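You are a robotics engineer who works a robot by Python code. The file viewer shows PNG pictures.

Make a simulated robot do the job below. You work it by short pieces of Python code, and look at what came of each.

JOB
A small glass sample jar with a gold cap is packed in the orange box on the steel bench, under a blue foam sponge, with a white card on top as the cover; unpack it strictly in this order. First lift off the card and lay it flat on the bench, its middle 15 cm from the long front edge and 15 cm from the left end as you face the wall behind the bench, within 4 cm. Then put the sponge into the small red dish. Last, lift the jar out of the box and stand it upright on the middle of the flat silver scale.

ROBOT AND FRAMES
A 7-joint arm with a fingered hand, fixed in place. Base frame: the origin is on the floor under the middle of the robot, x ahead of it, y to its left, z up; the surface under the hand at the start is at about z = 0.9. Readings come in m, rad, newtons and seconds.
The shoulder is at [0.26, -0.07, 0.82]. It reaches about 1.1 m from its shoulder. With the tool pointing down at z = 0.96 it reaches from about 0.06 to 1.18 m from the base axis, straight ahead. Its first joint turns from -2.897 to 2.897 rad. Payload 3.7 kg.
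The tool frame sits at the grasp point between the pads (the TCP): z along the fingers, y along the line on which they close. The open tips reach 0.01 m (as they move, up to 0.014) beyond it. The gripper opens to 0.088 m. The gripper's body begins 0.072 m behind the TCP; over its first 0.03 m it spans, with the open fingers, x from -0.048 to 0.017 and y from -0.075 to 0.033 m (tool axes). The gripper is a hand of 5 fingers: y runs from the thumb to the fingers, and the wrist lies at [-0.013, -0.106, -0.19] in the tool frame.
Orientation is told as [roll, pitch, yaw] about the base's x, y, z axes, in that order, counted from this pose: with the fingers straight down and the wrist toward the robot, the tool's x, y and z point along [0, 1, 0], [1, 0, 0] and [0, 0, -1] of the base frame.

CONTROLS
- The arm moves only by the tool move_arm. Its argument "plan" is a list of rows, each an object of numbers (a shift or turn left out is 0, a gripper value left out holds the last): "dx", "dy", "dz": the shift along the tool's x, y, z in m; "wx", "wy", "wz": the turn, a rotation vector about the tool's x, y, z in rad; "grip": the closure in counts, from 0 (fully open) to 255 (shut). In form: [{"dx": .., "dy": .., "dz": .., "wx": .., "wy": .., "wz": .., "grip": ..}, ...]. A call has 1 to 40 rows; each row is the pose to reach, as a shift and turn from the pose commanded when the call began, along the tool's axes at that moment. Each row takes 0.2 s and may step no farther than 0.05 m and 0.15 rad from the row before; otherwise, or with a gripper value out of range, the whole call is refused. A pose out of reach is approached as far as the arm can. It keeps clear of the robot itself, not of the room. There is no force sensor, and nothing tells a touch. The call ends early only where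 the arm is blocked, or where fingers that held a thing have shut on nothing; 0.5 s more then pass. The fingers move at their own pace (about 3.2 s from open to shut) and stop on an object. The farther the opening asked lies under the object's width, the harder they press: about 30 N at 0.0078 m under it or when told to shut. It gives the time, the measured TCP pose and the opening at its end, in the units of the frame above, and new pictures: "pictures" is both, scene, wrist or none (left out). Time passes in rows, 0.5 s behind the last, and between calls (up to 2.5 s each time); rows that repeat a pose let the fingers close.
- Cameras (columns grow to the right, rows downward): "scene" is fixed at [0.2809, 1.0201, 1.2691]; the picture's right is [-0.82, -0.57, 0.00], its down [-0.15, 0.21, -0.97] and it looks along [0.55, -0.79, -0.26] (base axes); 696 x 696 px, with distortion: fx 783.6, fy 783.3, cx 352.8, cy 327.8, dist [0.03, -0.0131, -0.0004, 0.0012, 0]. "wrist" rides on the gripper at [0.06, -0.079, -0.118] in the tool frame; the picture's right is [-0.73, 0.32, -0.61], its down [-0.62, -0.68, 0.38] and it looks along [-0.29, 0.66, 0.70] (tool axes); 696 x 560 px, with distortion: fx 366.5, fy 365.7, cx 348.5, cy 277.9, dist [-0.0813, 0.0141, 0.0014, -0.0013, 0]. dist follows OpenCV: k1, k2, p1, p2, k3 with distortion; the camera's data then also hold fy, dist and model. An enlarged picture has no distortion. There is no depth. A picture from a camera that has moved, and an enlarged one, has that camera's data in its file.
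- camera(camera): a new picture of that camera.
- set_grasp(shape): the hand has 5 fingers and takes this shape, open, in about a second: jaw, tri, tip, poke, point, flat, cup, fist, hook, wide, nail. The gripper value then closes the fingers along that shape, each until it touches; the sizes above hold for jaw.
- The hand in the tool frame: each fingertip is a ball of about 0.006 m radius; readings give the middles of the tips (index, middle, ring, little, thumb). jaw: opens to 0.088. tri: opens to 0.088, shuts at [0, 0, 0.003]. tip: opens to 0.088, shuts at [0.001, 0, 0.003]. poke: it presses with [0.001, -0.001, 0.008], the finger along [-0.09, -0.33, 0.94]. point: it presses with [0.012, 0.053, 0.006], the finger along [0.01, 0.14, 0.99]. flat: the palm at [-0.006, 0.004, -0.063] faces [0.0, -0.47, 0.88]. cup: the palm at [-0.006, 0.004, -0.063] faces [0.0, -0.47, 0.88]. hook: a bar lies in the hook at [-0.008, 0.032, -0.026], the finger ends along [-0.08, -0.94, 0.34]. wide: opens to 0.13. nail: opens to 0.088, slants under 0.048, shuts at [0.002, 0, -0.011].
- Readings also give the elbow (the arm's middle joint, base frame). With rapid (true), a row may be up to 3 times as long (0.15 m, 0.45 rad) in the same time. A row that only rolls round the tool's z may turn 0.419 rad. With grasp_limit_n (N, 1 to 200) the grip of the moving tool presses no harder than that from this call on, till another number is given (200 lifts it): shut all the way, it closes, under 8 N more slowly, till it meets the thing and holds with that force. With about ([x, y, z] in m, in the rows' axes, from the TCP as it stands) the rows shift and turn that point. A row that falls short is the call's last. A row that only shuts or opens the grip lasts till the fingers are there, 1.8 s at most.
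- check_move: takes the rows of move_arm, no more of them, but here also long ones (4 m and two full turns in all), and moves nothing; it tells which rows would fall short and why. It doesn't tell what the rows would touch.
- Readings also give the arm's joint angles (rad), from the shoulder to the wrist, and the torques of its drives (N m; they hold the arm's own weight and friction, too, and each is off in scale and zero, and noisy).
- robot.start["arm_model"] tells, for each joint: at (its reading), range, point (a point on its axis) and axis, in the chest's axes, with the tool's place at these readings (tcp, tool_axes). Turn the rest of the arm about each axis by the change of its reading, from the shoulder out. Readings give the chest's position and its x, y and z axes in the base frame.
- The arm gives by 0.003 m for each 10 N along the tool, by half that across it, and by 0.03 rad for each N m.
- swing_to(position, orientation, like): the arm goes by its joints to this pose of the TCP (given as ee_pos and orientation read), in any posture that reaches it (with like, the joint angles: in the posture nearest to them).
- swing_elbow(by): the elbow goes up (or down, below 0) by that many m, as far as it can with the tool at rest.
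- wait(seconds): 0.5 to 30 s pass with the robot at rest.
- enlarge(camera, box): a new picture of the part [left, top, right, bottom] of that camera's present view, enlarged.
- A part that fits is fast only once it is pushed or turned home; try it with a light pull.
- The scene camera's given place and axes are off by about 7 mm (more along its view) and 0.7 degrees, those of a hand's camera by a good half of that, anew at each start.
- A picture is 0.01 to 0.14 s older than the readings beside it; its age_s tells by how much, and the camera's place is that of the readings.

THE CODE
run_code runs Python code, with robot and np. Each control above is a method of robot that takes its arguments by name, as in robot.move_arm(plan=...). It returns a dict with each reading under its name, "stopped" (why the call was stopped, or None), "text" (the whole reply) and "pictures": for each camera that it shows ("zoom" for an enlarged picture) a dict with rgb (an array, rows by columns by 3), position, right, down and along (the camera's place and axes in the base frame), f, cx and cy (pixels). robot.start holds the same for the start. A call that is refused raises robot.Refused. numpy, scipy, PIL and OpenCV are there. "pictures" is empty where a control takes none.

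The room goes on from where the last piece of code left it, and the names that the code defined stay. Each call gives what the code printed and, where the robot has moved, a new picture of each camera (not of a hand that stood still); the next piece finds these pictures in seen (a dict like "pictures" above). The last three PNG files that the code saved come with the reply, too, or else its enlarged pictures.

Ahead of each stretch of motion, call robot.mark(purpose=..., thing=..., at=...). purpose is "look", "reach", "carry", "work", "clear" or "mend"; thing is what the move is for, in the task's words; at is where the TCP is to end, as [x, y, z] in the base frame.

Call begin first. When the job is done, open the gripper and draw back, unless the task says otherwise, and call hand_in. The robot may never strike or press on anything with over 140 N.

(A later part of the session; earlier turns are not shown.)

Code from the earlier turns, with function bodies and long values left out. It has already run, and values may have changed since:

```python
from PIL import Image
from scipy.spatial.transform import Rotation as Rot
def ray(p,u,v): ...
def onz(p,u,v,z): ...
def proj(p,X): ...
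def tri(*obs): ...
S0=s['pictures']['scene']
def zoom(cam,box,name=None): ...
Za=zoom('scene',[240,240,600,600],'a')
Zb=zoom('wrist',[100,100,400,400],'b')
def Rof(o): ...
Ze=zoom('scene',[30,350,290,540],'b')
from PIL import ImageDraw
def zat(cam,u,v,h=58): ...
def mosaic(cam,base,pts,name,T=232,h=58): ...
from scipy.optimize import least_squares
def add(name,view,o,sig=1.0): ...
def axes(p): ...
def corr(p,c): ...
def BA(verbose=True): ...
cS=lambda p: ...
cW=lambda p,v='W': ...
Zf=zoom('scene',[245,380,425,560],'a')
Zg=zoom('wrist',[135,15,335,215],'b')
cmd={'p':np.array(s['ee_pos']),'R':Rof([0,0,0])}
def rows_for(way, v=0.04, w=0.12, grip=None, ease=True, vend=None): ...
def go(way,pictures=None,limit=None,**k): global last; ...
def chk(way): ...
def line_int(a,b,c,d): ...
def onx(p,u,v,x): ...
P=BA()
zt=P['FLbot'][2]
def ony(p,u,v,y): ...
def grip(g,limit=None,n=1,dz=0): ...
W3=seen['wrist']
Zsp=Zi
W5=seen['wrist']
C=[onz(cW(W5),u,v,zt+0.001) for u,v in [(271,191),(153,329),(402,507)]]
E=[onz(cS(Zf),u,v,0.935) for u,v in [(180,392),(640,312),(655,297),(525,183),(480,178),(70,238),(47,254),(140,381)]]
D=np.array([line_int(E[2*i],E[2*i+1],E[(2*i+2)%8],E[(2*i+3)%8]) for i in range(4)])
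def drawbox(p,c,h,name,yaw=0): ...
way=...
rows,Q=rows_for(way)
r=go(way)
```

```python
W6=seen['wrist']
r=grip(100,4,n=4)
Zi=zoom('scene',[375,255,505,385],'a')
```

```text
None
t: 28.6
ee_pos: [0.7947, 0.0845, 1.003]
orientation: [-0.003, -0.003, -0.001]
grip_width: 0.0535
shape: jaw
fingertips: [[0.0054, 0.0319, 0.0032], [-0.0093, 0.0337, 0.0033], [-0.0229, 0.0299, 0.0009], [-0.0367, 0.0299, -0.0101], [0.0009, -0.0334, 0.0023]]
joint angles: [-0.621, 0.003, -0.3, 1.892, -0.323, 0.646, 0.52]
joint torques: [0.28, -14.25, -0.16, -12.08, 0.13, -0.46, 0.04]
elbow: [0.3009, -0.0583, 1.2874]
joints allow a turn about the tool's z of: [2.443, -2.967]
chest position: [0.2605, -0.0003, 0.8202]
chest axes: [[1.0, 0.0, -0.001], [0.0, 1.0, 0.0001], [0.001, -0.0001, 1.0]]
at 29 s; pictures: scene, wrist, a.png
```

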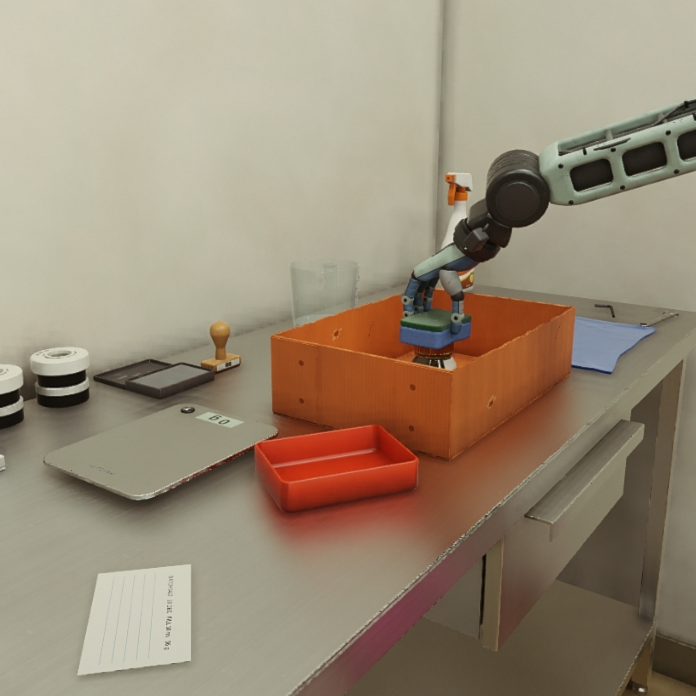

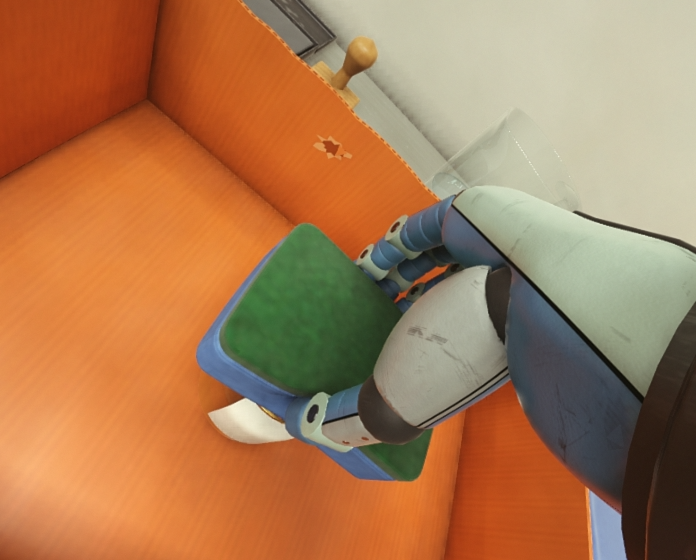

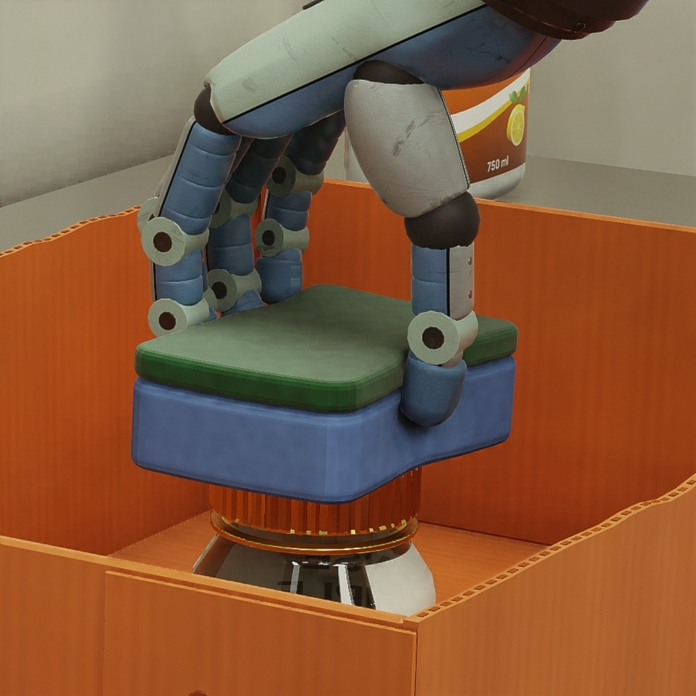

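```python
robot.mark(purpose='carry',thing='blue foam sponge',at=[0.744,0.390,0.925])
way=[((0.795,0.083,1.03),(0,0,0)),((0.785,0.15,1.07),(0,0,-0.12)),((0.752,0.345,1.065),(0,0,-0.5)),((0.744,0.390,1.01),(0,0,-0.55)),((0.744,0.390,0.97),(0,0,-0.55))]
rows,Q=rows_for(way,v=0.035);c=robot.check_move(plan=rows);print(c['text'])
if 'every row' in c['text']: r=go(way,v=0.035)
Zi=zoom('scene',[240,330,440,530],'a')
```

```text
every row is in reach
fingertips at the last pose, as now bent (base frame): [[0.773, 0.378, 0.969], [0.767, 0.365, 0.969], [0.756, 0.355, 0.971], [0.75, 0.344, 0.982], [0.715, 0.408, 0.969]]
15 rows; stopped: None
t: 32.7
ee_pos: [0.7417, 0.3908, 0.9718]
orientation: [-0.005, 0.002, -0.554]
grip_width: 0.054
shape: jaw
fingertips: [[0.0054, 0.0319, 0.0032], [-0.0094, 0.0338, 0.0036], [-0.0229, 0.0299, 0.0009], [-0.0366, 0.0292, -0.0092], [0.001, -0.0334, 0.0028]]
joint angles: [-1.052, 0.415, -0.188, 1.424, -0.593, 1.269, 1.604]
joint torques: [0.27, -28.28, -1.47, -11.84, -0.36, 0.07, -0.09]
elbow: [0.3777, 0.1217, 1.2306]
joints allow a turn about the tool's z of: [1.047, -3.665]
chest position: [0.2609, 0.0006, 0.8202]
chest axes: [[1.0, 0.0, -0.001], [0.0, 1.0, -0.0006], [0.001, 0.0006, 1.0]]
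at 33 s; pictures: scene, wrist, a.png
```

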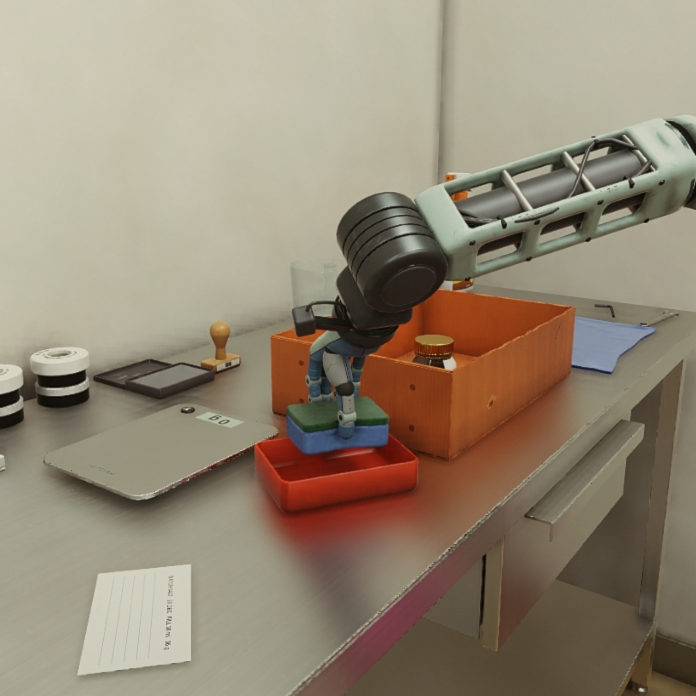

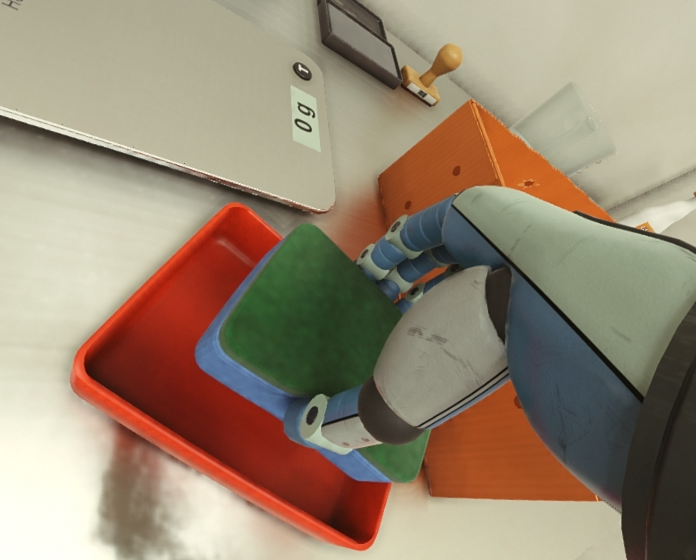

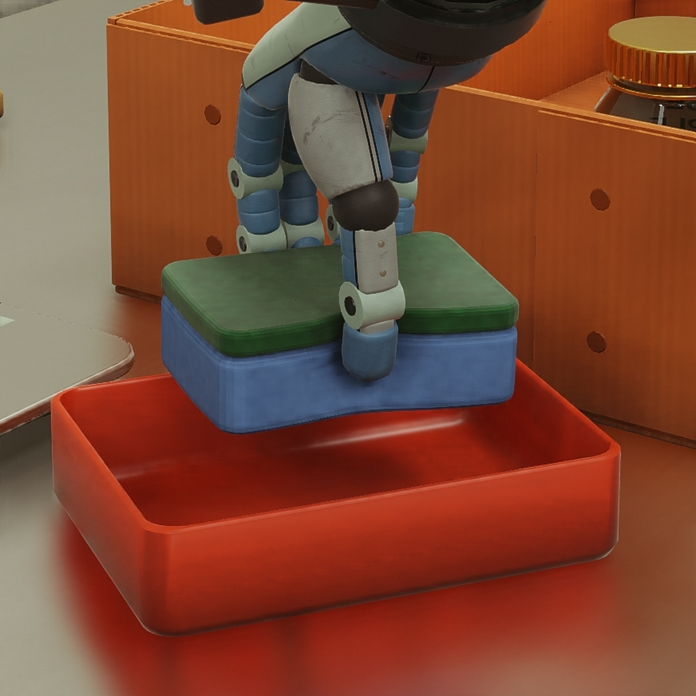

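```python
W7=seen['wrist']
Dw=np.array([onz(cW(W7),u,v,0.935) for u,v in [(235,204),(76,372),(370,547)]]);print(Dw,(Dw[0]+Dw[2])/2)
for n in ['T','d0','BLtop','rivBt']: print(n,proj(cW(W7),P[n]))
if np.linalg.norm(((Dw[0]+Dw[2])/2)[:2]-[0.7407,0.3887])<0.006:
    r=go([((0.744,0.389,0.9235),(0,0,-0.555))],v=0.02)
    robot.mark(purpose='clear',thing='blue foam sponge',at=[0.744,0.389,0.924])
    r=grip(55)
Zi=zoom('scene',[240,330,440,530],'a')
Zjar=zoom('scene',[376,295,492,411],'b')
```

```text
[[0.8215 0.4219 0.935 ]
 [0.735  0.4765 0.935 ]
 [0.659  0.3575 0.935 ]] [0.7403 0.3897 0.935 ]
T [303.2407  69.9812]
d0 [303.4943 125.3438]
BLtop [472.1443  98.3611]
rivBt [457.3153 170.9456]
5 rows; stopped: None
t: 34.0
ee_pos: [0.7431, 0.3896, 0.9262]
orientation: [-0.005, 0.002, -0.554]
grip_width: 0.054
shape: jaw
fingertips: [[0.0054, 0.0319, 0.0032], [-0.0094, 0.0338, 0.0036], [-0.0229, 0.0299, 0.0009], [-0.0359, 0.0298, -0.0095], [0.001, -0.0334, 0.0028]]
joint angles: [-1.054, 0.44, -0.192, 1.501, -0.607, 1.187, 1.663]
joint torques: [-0.02, -27.92, -0.91, -11.46, -0.2, 0.17, -0.03]
elbow: [0.3852, 0.1333, 1.2238]
joints allow a turn about the tool's z of: [1.396, -4.014]
chest position: [0.2609, 0.0006, 0.8202]
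chest axes: [[1.0, 0.0, -0.001], [0.0, 1.0, -0.0006], [0.001, 0.0006, 1.0]]
None
t: 34.9
ee_pos: [0.7429, 0.3897, 0.9261]
orientation: [-0.005, 0.002, -0.554]
grip_width: 0.0696
shape: jaw
fingertips: [[0.005, 0.0397, 0.0041], [-0.009, 0.041, 0.0022], [-0.0225, 0.0409, 0.0005], [-0.0361, 0.0409, -0.0134], [-0.0001, -0.0408, 0.0036]]
joint angles: [-1.054, 0.44, -0.192, 1.501, -0.607, 1.187, 1.663]
joint torques: [0.57, -28.53, -1.32, -11.4, -0.37, 0.2, -0.02]
elbow: [0.3852, 0.1333, 1.2238]
joints allow a turn about the tool's z of: [1.396, -4.014]
chest position: [0.2609, 0.0006, 0.8202]
chest axes: [[1.0, 0.0, -0.001], [0.0, 1.0, -0.0006], [0.001, 0.0006, 1.0]]
at 35 s; pictures: scene, wrist, a.png, b.png
```

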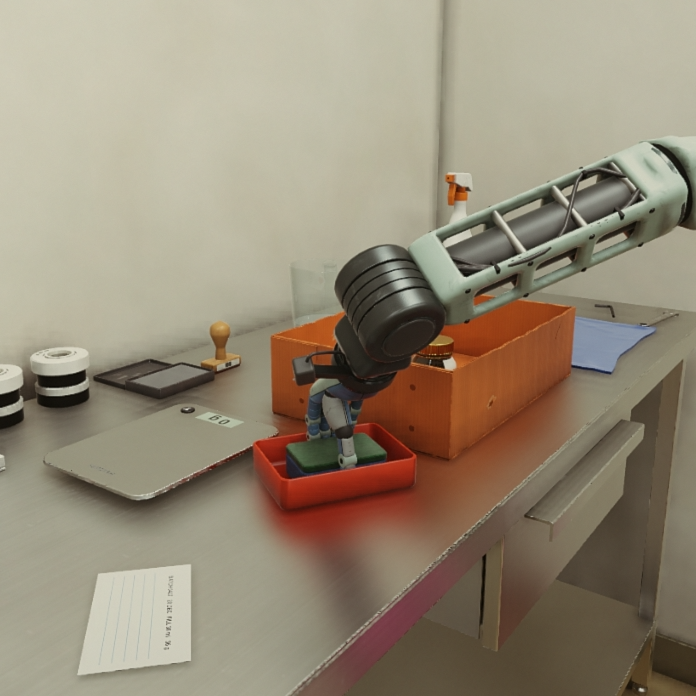

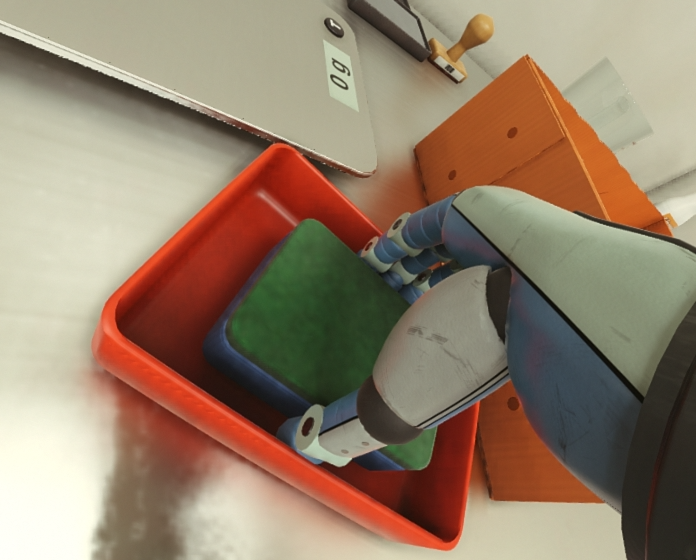

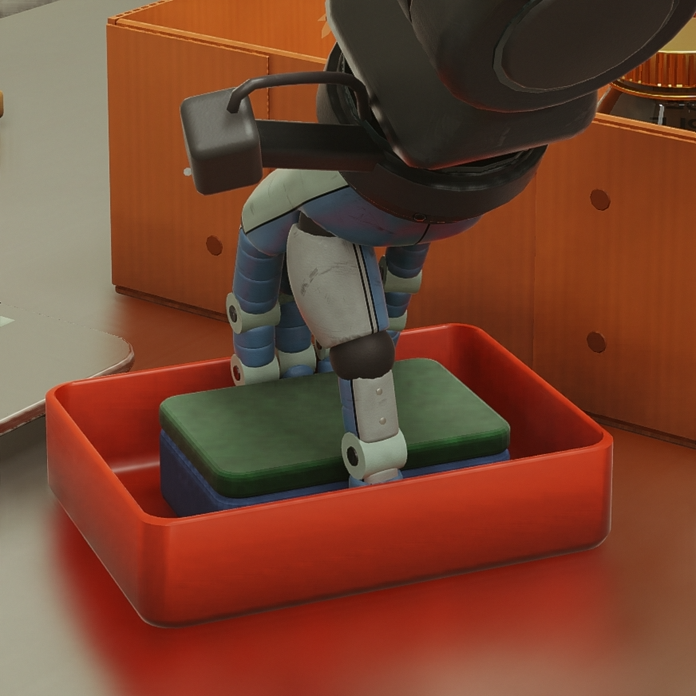

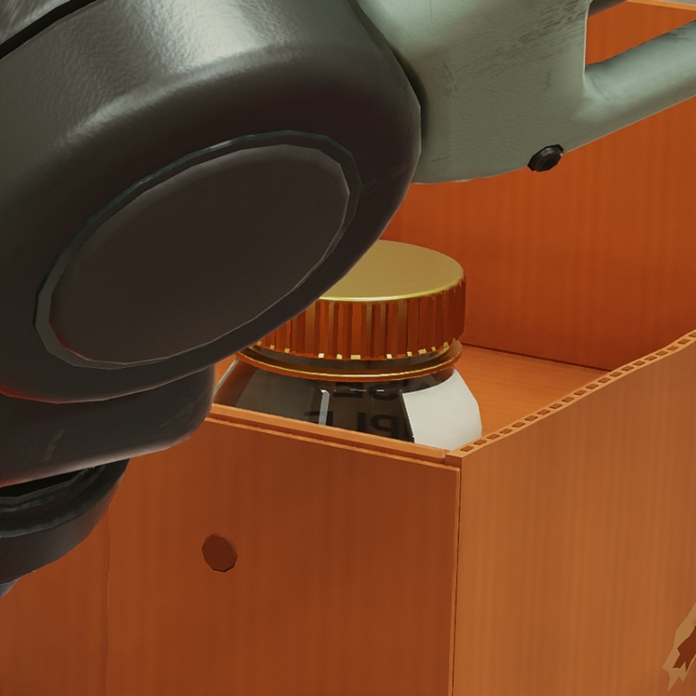

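```python
robot.mark(purpose='reach',thing='glass sample jar',at=[0.795,0.082,0.945])
way=[((0.743,0.3895,0.965),(0,0,-0.555)),((0.748,0.36,1.035),(0,0,-0.48)),((0.765,0.26,1.055),(0,0,-0.28)),((0.79,0.11,1.045),(0,0,-0.02)),((0.795,0.082,1.015),(0,0,0))]
r=go(way,grip=lambda i,n,q: 0 if i>=3 else None)
Zjar=zoom('scene',[376,275,492,391],'a')
Zjw=zoom('wrist',[170,280,400,510],'b')
```

```text
13 rows; stopped: None
t: 38.7
ee_pos: [0.7948, 0.0821, 1.0179]
orientation: [0.002, 0.0, 0.005]
grip_width: 0.083
shape: jaw
fingertips: [[0.0049, 0.0496, 0.0023], [-0.0083, 0.0503, 0.0028], [-0.0233, 0.0507, -0.0001], [-0.0344, 0.0457, -0.0143], [-0.0004, -0.0494, 0.001]]
joint angles: [-0.623, 0.0, -0.307, 1.861, -0.3, 0.681, 0.49]
joint torques: [0.95, -14.09, -0.52, -12.61, 0.06, -0.54, -0.09]
elbow: [0.299, -0.0584, 1.2864]
joints allow a turn about the tool's z of: [2.443, -2.793]
chest position: [0.2604, 0.0004, 0.8193]
chest axes: [[1.0, 0.0, -0.001], [0.0, 1.0, 0.0001], [0.001, -0.0001, 1.0]]
at 39 s; pictures: scene, wrist, a.png, b.png
```

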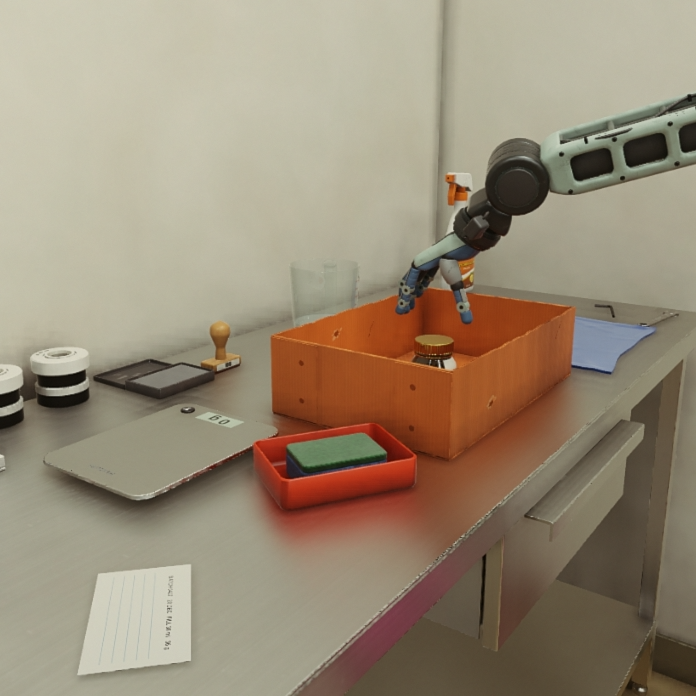

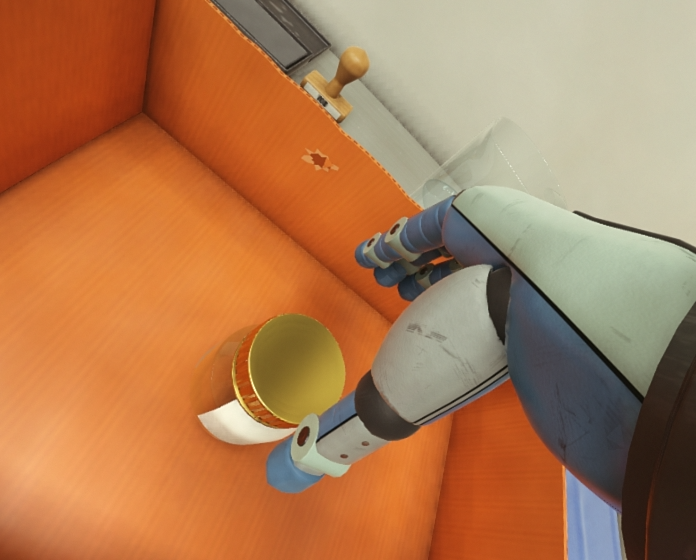

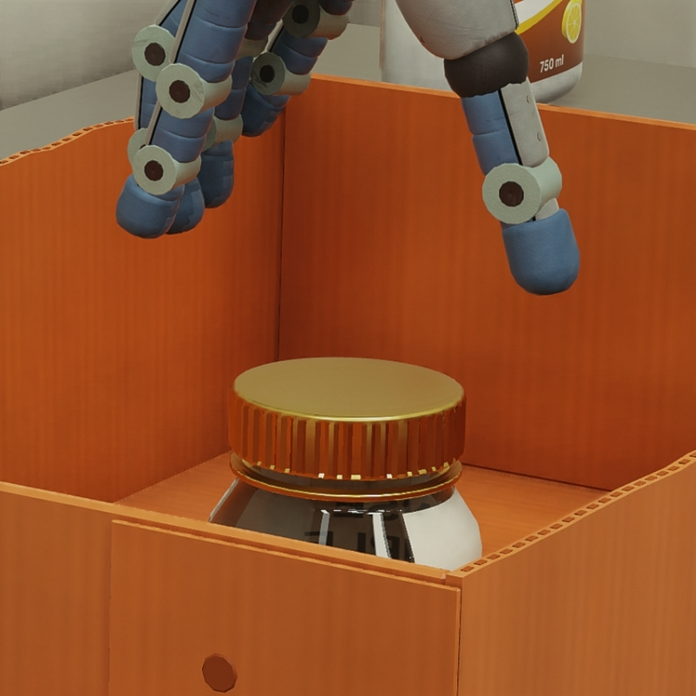

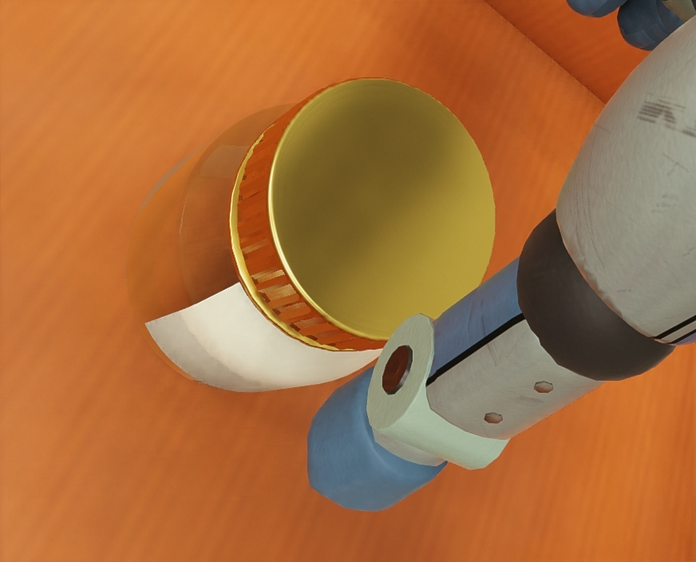

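```python
W8=seen['wrist']
pw=[(268,190),(290,122),(330,86),(380,79),(440,104),(480,155),(495,215),(483,275),(380,339),(320,310),(281,258)]
ps=[(233,385),(290,362),(350,358),(420,367),(466,393),(420,414),(350,419),(280,411)]
def f(x):
    return [np.linalg.norm((onz(p,u,v,x[2])-x[:3]))-x[3] for p,L in [(cW(Zjw),pw),(cS(Zjar),ps)] for u,v in L]
sol=least_squares(f,[0.794,0.08,0.982,0.027]);print(sol.x,np.std(sol.fun));J=sol.x
def circ(p,name,L):
    im=Image.fromarray(p['rgb']);d=ImageDraw.Draw(im)
    for zz,rr,col in L:
        d.line([tuple(proj(p,[J[0]+rr*np.cos(a),J[1]+rr*np.sin(a),zz])) for a in np.linspace(0,2*np.pi,60)],fill=col)
    im.save(name)
L=[(0.966,0.0275,(0,255,0)),(0.945,0.032,(0,255,255)),(0.92,0.032,(0,0,255)),(0.906,0.028,(255,0,255))]
circ(cW(Zjw),'a.png',L);circ(cS(Zjar),'b.png',L)
print('floor corner',tri((cW(W8),143,111),(cW(W3),133,150)), [onz(cW(W8),143,111,z) for z in(0.903,0.906,0.91)])
```

```text
[0.7941 0.0801 0.9793 0.0265] 0.00048008401660917154
floor corner (array([0.9224, 0.2521, 0.9042]), [0.0003896088084965034, 0.00038960880849663433]) [array([0.9233, 0.253 , 0.903 ]), array([0.9206, 0.2515, 0.906 ]), array([0.9169, 0.2495, 0.91  ])]
at 39 s; pictures: a.png, b.png
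```

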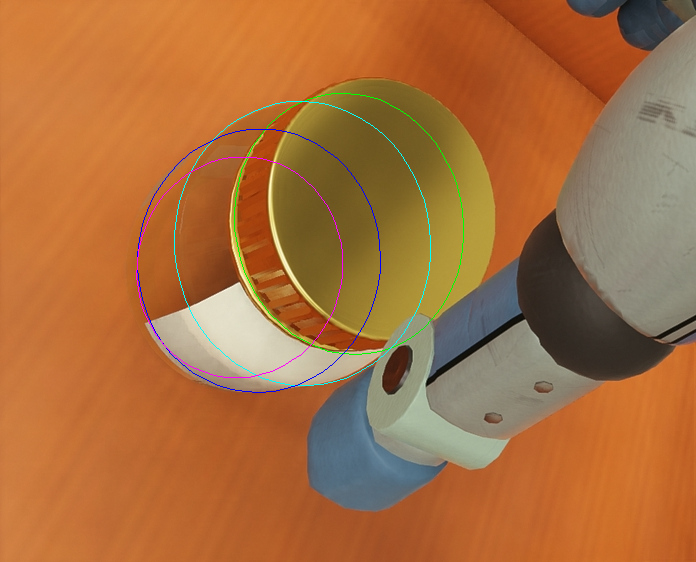

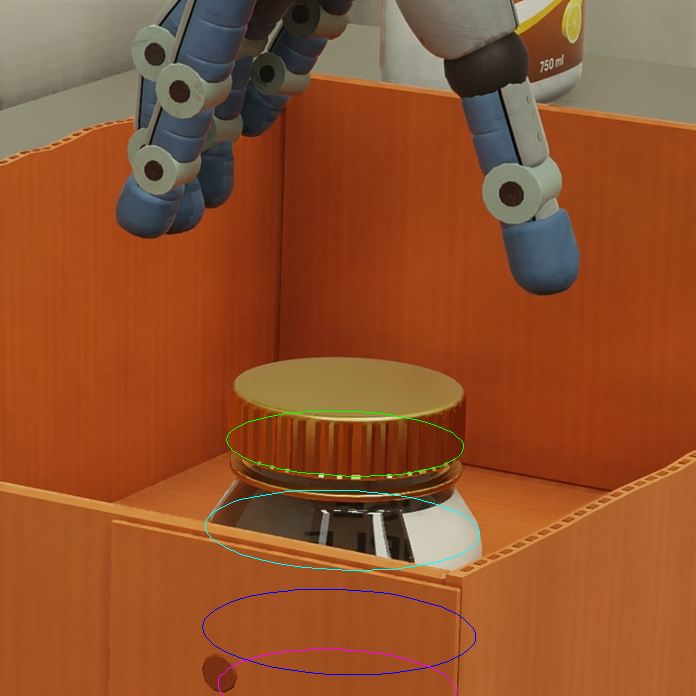

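```python
r=go([((0.795,0.0815,0.9395),(0,0,0))],v=0.025)
Zjar2=zoom('scene',[376,285,492,401],'a')
Zjw2=zoom('wrist',[170,220,450,500],'b')
A=np.array([onz(cW(Zg,'W0'),u,v,P['d0'][2]) for u,v in [(130,133),(280,76),(340,89),(590,345),(590,385),(505,482),(455,470),(122,180)]]);print(A)
B=np.array([onz(cS(Ze),u,v,P['d0'][2]) for u,v in [(50,368),(380,241),(450,243),(650,297),(650,323),(340,473),(255,478),(50,402)]]);print(B)
```

```text
6 rows; stopped: None
t: 40.3
ee_pos: [0.795, 0.0836, 0.9409]
orientation: [0.002, 0.0, 0.003]
grip_width: 0.083
shape: jaw
fingertips: [[0.0049, 0.0496, 0.0023], [-0.0083, 0.0503, 0.0028], [-0.0233, 0.0507, -0.0001], [-0.0344, 0.0457, -0.0143], [-0.0004, -0.0494, 0.001]]
joint angles: [-0.611, 0.047, -0.304, 2.0, -0.36, 0.501, 0.574]
joint torques: [0.86, -16.27, -0.67, -12.03, 0.11, -0.51, -0.07]
elbow: [0.3161, -0.0453, 1.2837]
joints allow a turn about the tool's z of: [3.142, 0.0]
chest position: [0.2604, 0.0004, 0.8193]
chest axes: [[1.0, 0.0, -0.001], [0.0, 1.0, 0.0001], [0.001, -0.0001, 1.0]]
[[0.8748 0.5576 0.9188]
 [0.9871 0.5568 0.9188]
 [1.0183 0.5393 0.9188]
 [1.0125 0.3523 0.9188]
 [0.9826 0.3375 0.9188]
 [0.8695 0.3392 0.9188]
 [0.8516 0.3609 0.9188]
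 [0.8488 0.5413 0.9188]]
[[1.0158 0.5424 0.9188]
 [1.0188 0.3604 0.9188]
 [0.9895 0.3431 0.9188]
 [0.8666 0.3411 0.9188]
 [0.847  0.3642 0.9188]
 [0.8465 0.5392 0.9188]
 [0.8686 0.5597 0.9188]
 [0.9869 0.5625 0.9188]]
at 40 s; pictures: scene, wrist, a.png, b.png
```

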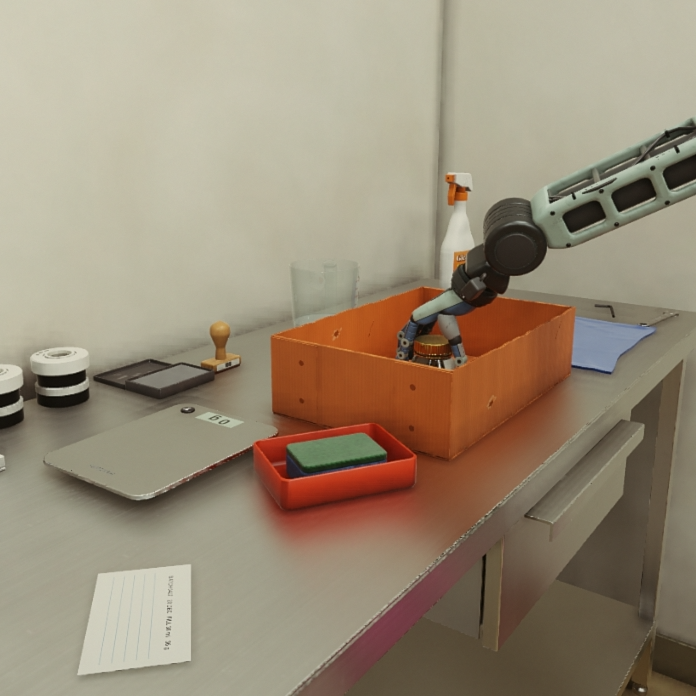

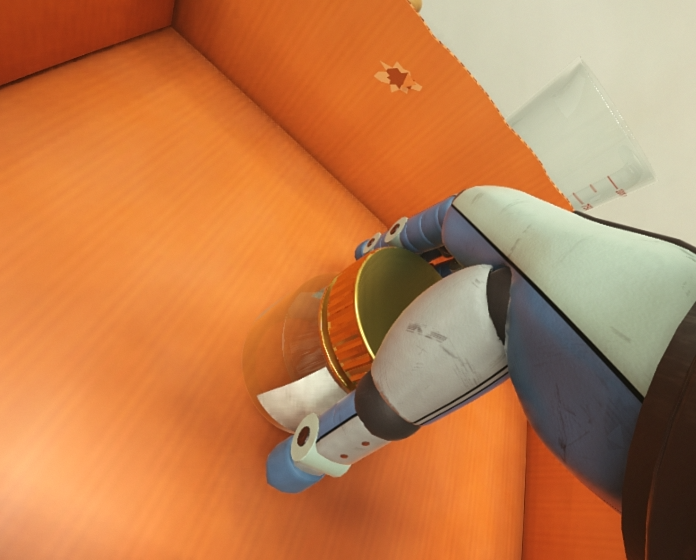

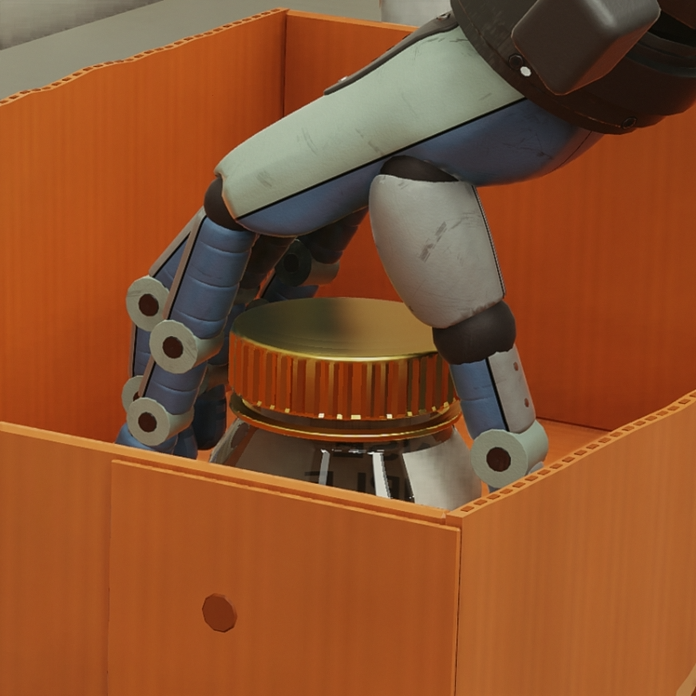

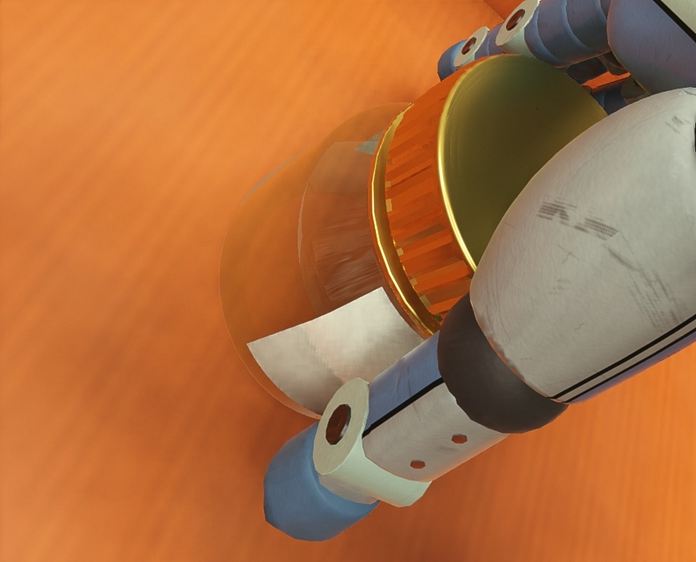

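```python
W9=seen['wrist'];r9=r
r=grip(100,8,n=2)
Zjar3=zoom('scene',[376,285,492,401],'a')
Zjw3=zoom('wrist',[170,220,450,500],'b')
```

```text
None
t: 41.5
ee_pos: [0.7946, 0.0837, 0.9406]
orientation: [0.002, 0.0, 0.003]
grip_width: 0.0571
shape: jaw
fingertips: [[0.0052, 0.0363, 0.0044], [-0.0103, 0.0374, 0.003], [-0.0239, 0.0329, 0.0006], [-0.0349, 0.0343, -0.0099], [-0.0003, -0.0326, 0.0022]]
joint angles: [-0.611, 0.047, -0.304, 2.0, -0.363, 0.501, 0.576]
joint torques: [0.37, -15.53, -0.31, -11.79, 0.02, -0.5, 0.07]
elbow: [0.3161, -0.0453, 1.2837]
joints allow a turn about the tool's z of: [3.142, 0.0]
chest position: [0.2604, 0.0004, 0.8193]
chest axes: [[1.0, 0.0, -0.001], [0.0, 1.0, 0.0001], [0.001, -0.0001, 1.0]]
at 42 s; pictures: scene, wrist, a.png, b.png
```

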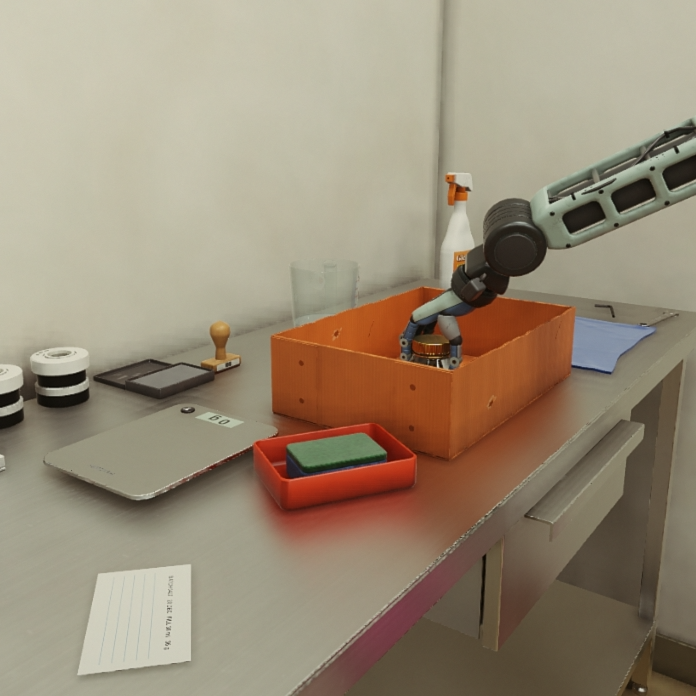

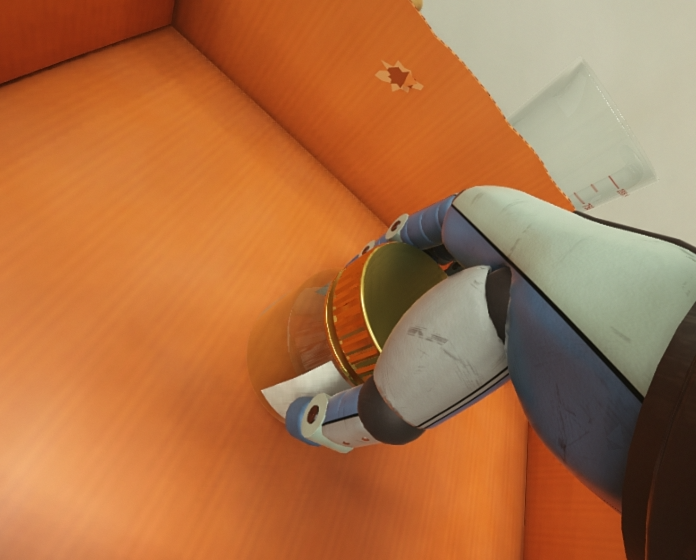

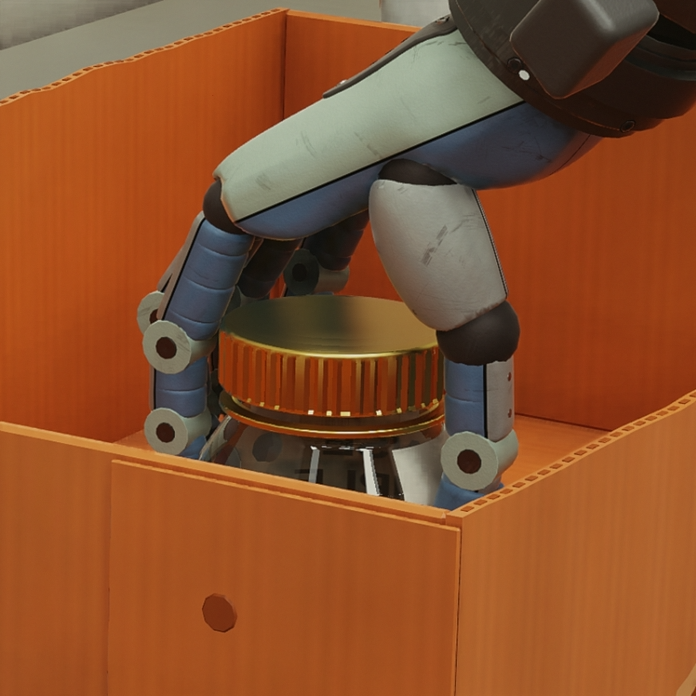

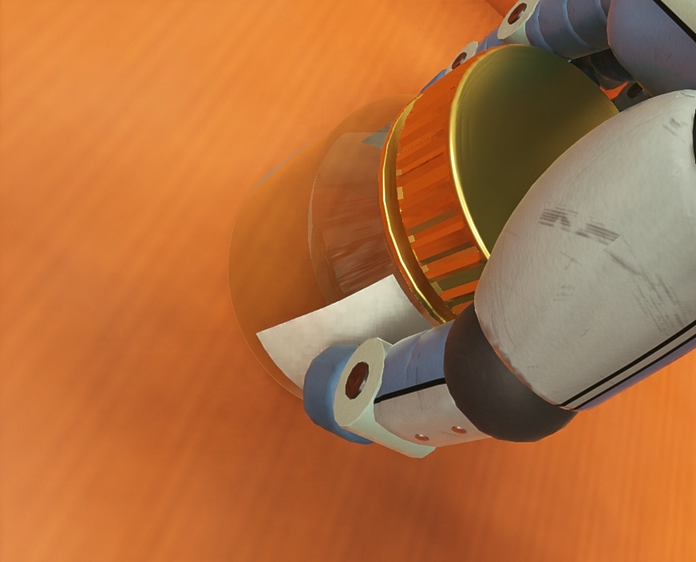

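```python
r10=r
robot.mark(purpose='carry',thing='glass sample jar',at=[0.932,0.450,0.955])
r=go([((0.795,0.0815,0.965),(0,0,0))],v=0.015)
Zjar4=zoom('scene',[376,275,492,391],'a')
Zjw4=zoom('wrist',[170,220,450,500],'b')
```

```text
4 rows; stopped: None
t: 42.6
ee_pos: [0.7937, 0.0822, 0.9669]
orientation: [0.003, -0.001, 0.003]
grip_width: 0.057
shape: jaw
fingertips: [[0.0052, 0.0363, 0.0044], [-0.0099, 0.0368, 0.0045], [-0.0239, 0.0329, 0.0006], [-0.0352, 0.0331, -0.0099], [-0.0003, -0.0326, 0.0022]]
joint angles: [-0.607, 0.024, -0.297, 1.962, -0.34, 0.559, 0.546]
joint torques: [0.05, -15.09, -0.21, -12.25, -0.04, -0.55, -0.03]
elbow: [0.3095, -0.0471, 1.2858]
joints allow a turn about the tool's z of: [2.967, -0.175]
chest position: [0.2604, 0.0004, 0.8193]
chest axes: [[1.0, 0.0, -0.001], [0.0, 1.0, 0.0001], [0.001, -0.0001, 1.0]]
at 43 s; pictures: scene, wrist, a.png, b.png
```

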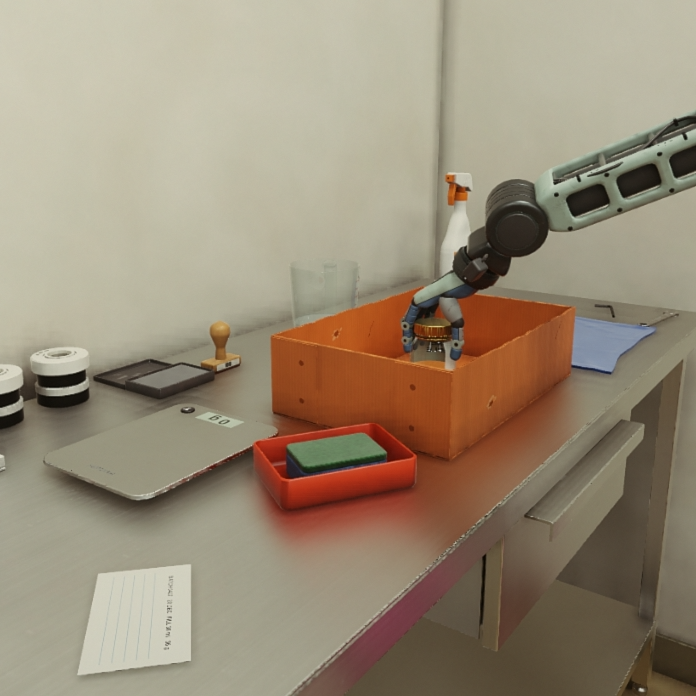

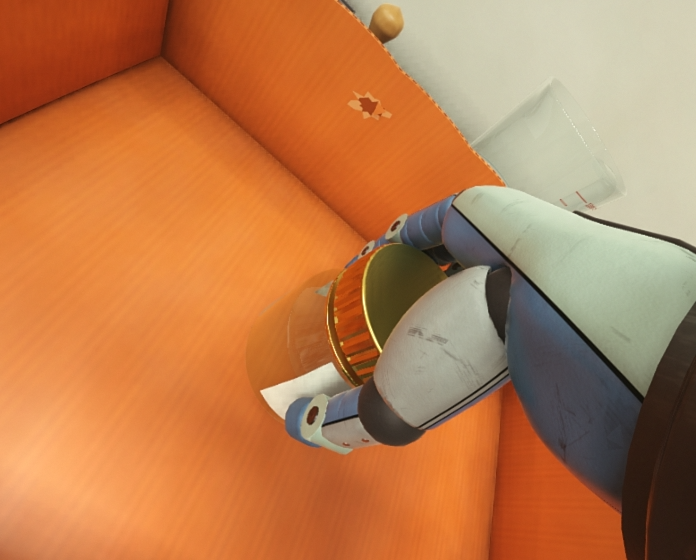

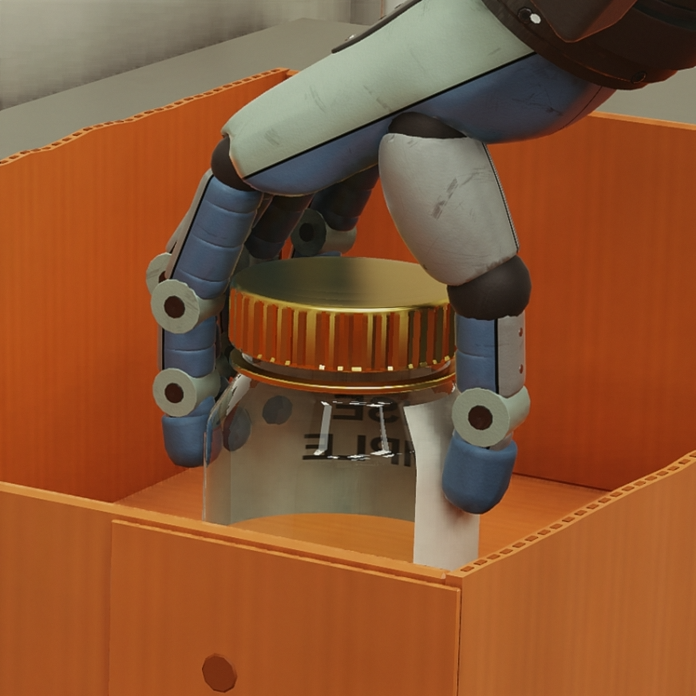

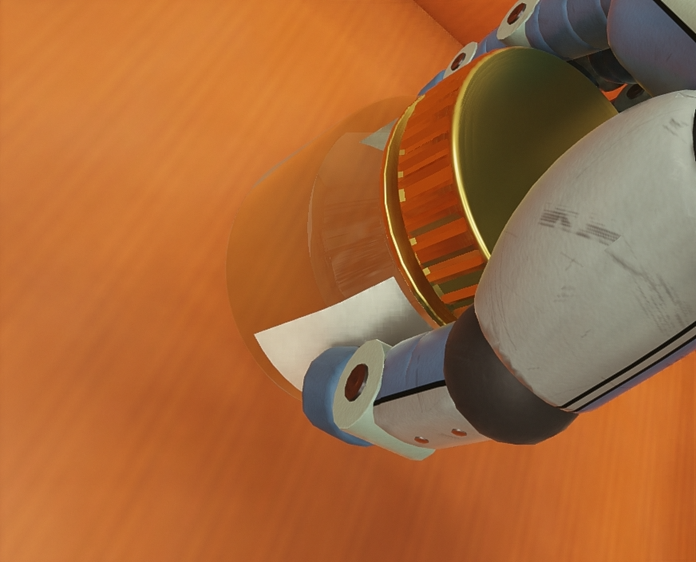

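```python
way=[((0.798,0.092,1.02),(0,0,0)),((0.835,0.20,1.078),(0,0,0.1)),((0.895,0.36,1.072),(0,0,0.3)),((0.930,0.451,1.015),(0,0,0.4)),((0.930,0.451,0.975),(0,0,0.4))]
rows,Q=rows_for(way,v=0.032);c=robot.check_move(plan=rows);print(c['text'])
if 'every row' in c['text']: r=go(way,v=0.032)
Zs1=zoom('scene',[80,330,250,500],'a')
```

```text
every row is in reach
fingertips at the last pose, as now bent (base frame): [[0.96, 0.47, 0.973], [0.967, 0.457, 0.973], [0.968, 0.442, 0.976], [0.973, 0.432, 0.987], [0.898, 0.439, 0.975]]
19 rows; stopped: None
t: 47.4
ee_pos: [0.9296, 0.4529, 0.9767]
orientation: [-0.003, 0.0, 0.4]
grip_width: 0.0561
shape: jaw
fingertips: [[0.0051, 0.0358, 0.004], [-0.0083, 0.0362, 0.0027], [-0.0232, 0.0323, 0.0017], [-0.0352, 0.0331, -0.0099], [0.0001, -0.0344, 0.0014]]
joint angles: [-0.749, 0.686, -0.133, 0.958, -0.108, 0.88, 0.314]
joint torques: [0.11, -37.66, -0.64, -12.44, -0.02, -0.7, 0.03]
elbow: [0.5046, 0.1496, 1.1543]
joints allow a turn about the tool's z of: [0.873, -1.222]
chest position: [0.261, 0.0001, 0.8194]
chest axes: [[1.0, 0.0, -0.0013], [0.0, 1.0, -0.0006], [0.0013, 0.0006, 1.0]]
at 47 s; pictures: scene, wrist, a.png
```

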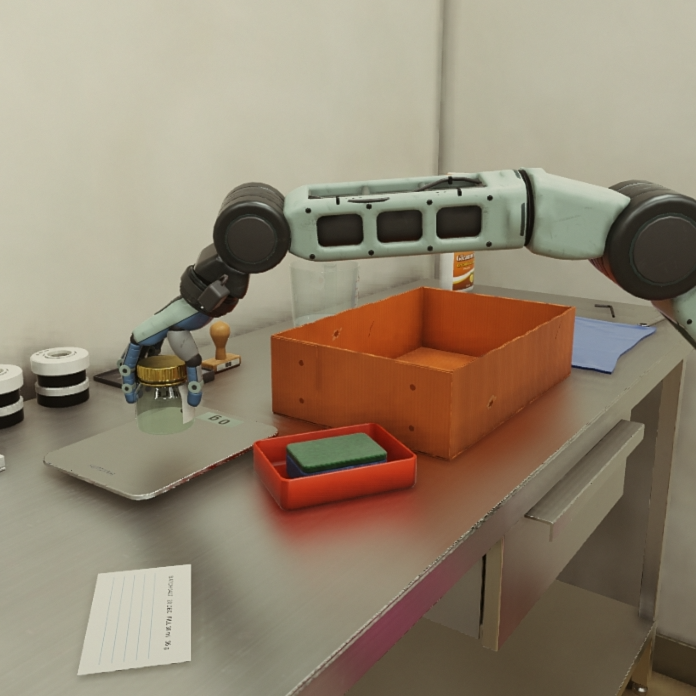

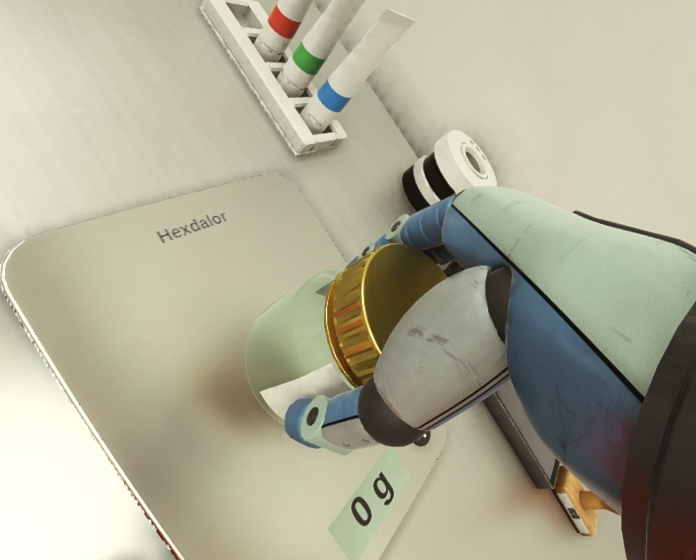

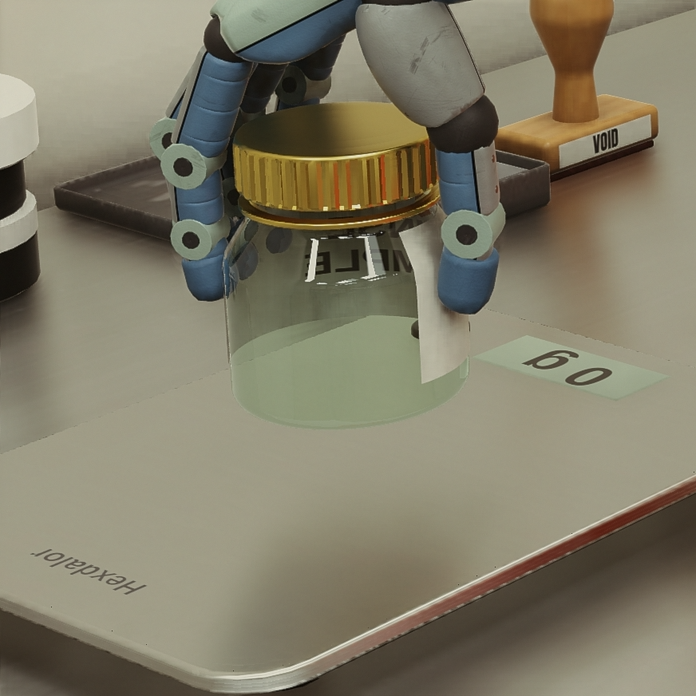

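```python
W11=seen['wrist']
E=np.array([onz(cW(W11),u,v,P['d0'][2]) for u,v in [(40,234),(240,178),(310,205),(445,440),(400,530),(160,528),(20,310),(361,511)]]);print(E)
print(tri((cW(W11),361,511),(cS(Zs1),589,377)))
r=go([((0.930,0.450,0.952),(0,0,0.4))],v=0.008)
Zs2=zoom('scene',[80,340,250,510],'a')
```

```text
[[0.8709 0.5556 0.9188]
 [0.9779 0.5574 0.9188]
 [1.0174 0.5262 0.9188]
 [1.0049 0.3427 0.9188]
 [0.9377 0.3385 0.9188]
 [0.8515 0.4306 0.9188]
 [0.8519 0.5284 0.9188]
 [0.9248 0.3654 0.9188]]
(array([0.9249, 0.3644, 0.918 ]), [0.0005345382635457901, 0.0005345382635456327])
6 rows; stopped: None
t: 48.9
ee_pos: [0.9275, 0.4515, 0.9549]
orientation: [-0.003, 0.0, 0.4]
grip_width: 0.0561
shape: jaw
fingertips: [[0.0051, 0.0358, 0.004], [-0.0083, 0.0362, 0.0027], [-0.0232, 0.0323, 0.0017], [-0.0352, 0.0331, -0.0099], [0.0001, -0.0344, 0.0014]]
joint angles: [-0.752, 0.682, -0.136, 1.018, -0.112, 0.824, 0.323]
joint torques: [0.46, -33.55, -1.31, -10.75, -0.02, -0.23, -0.01]
elbow: [0.501, 0.1502, 1.1556]
joints allow a turn about the tool's z of: [1.047, -1.396]
chest position: [0.2609, 0.0001, 0.8195]
chest axes: [[1.0, 0.0, -0.0011], [0.0, 1.0, -0.0006], [0.0011, 0.0006, 1.0]]
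at 49 s; pictures: scene, wrist, a.png
```

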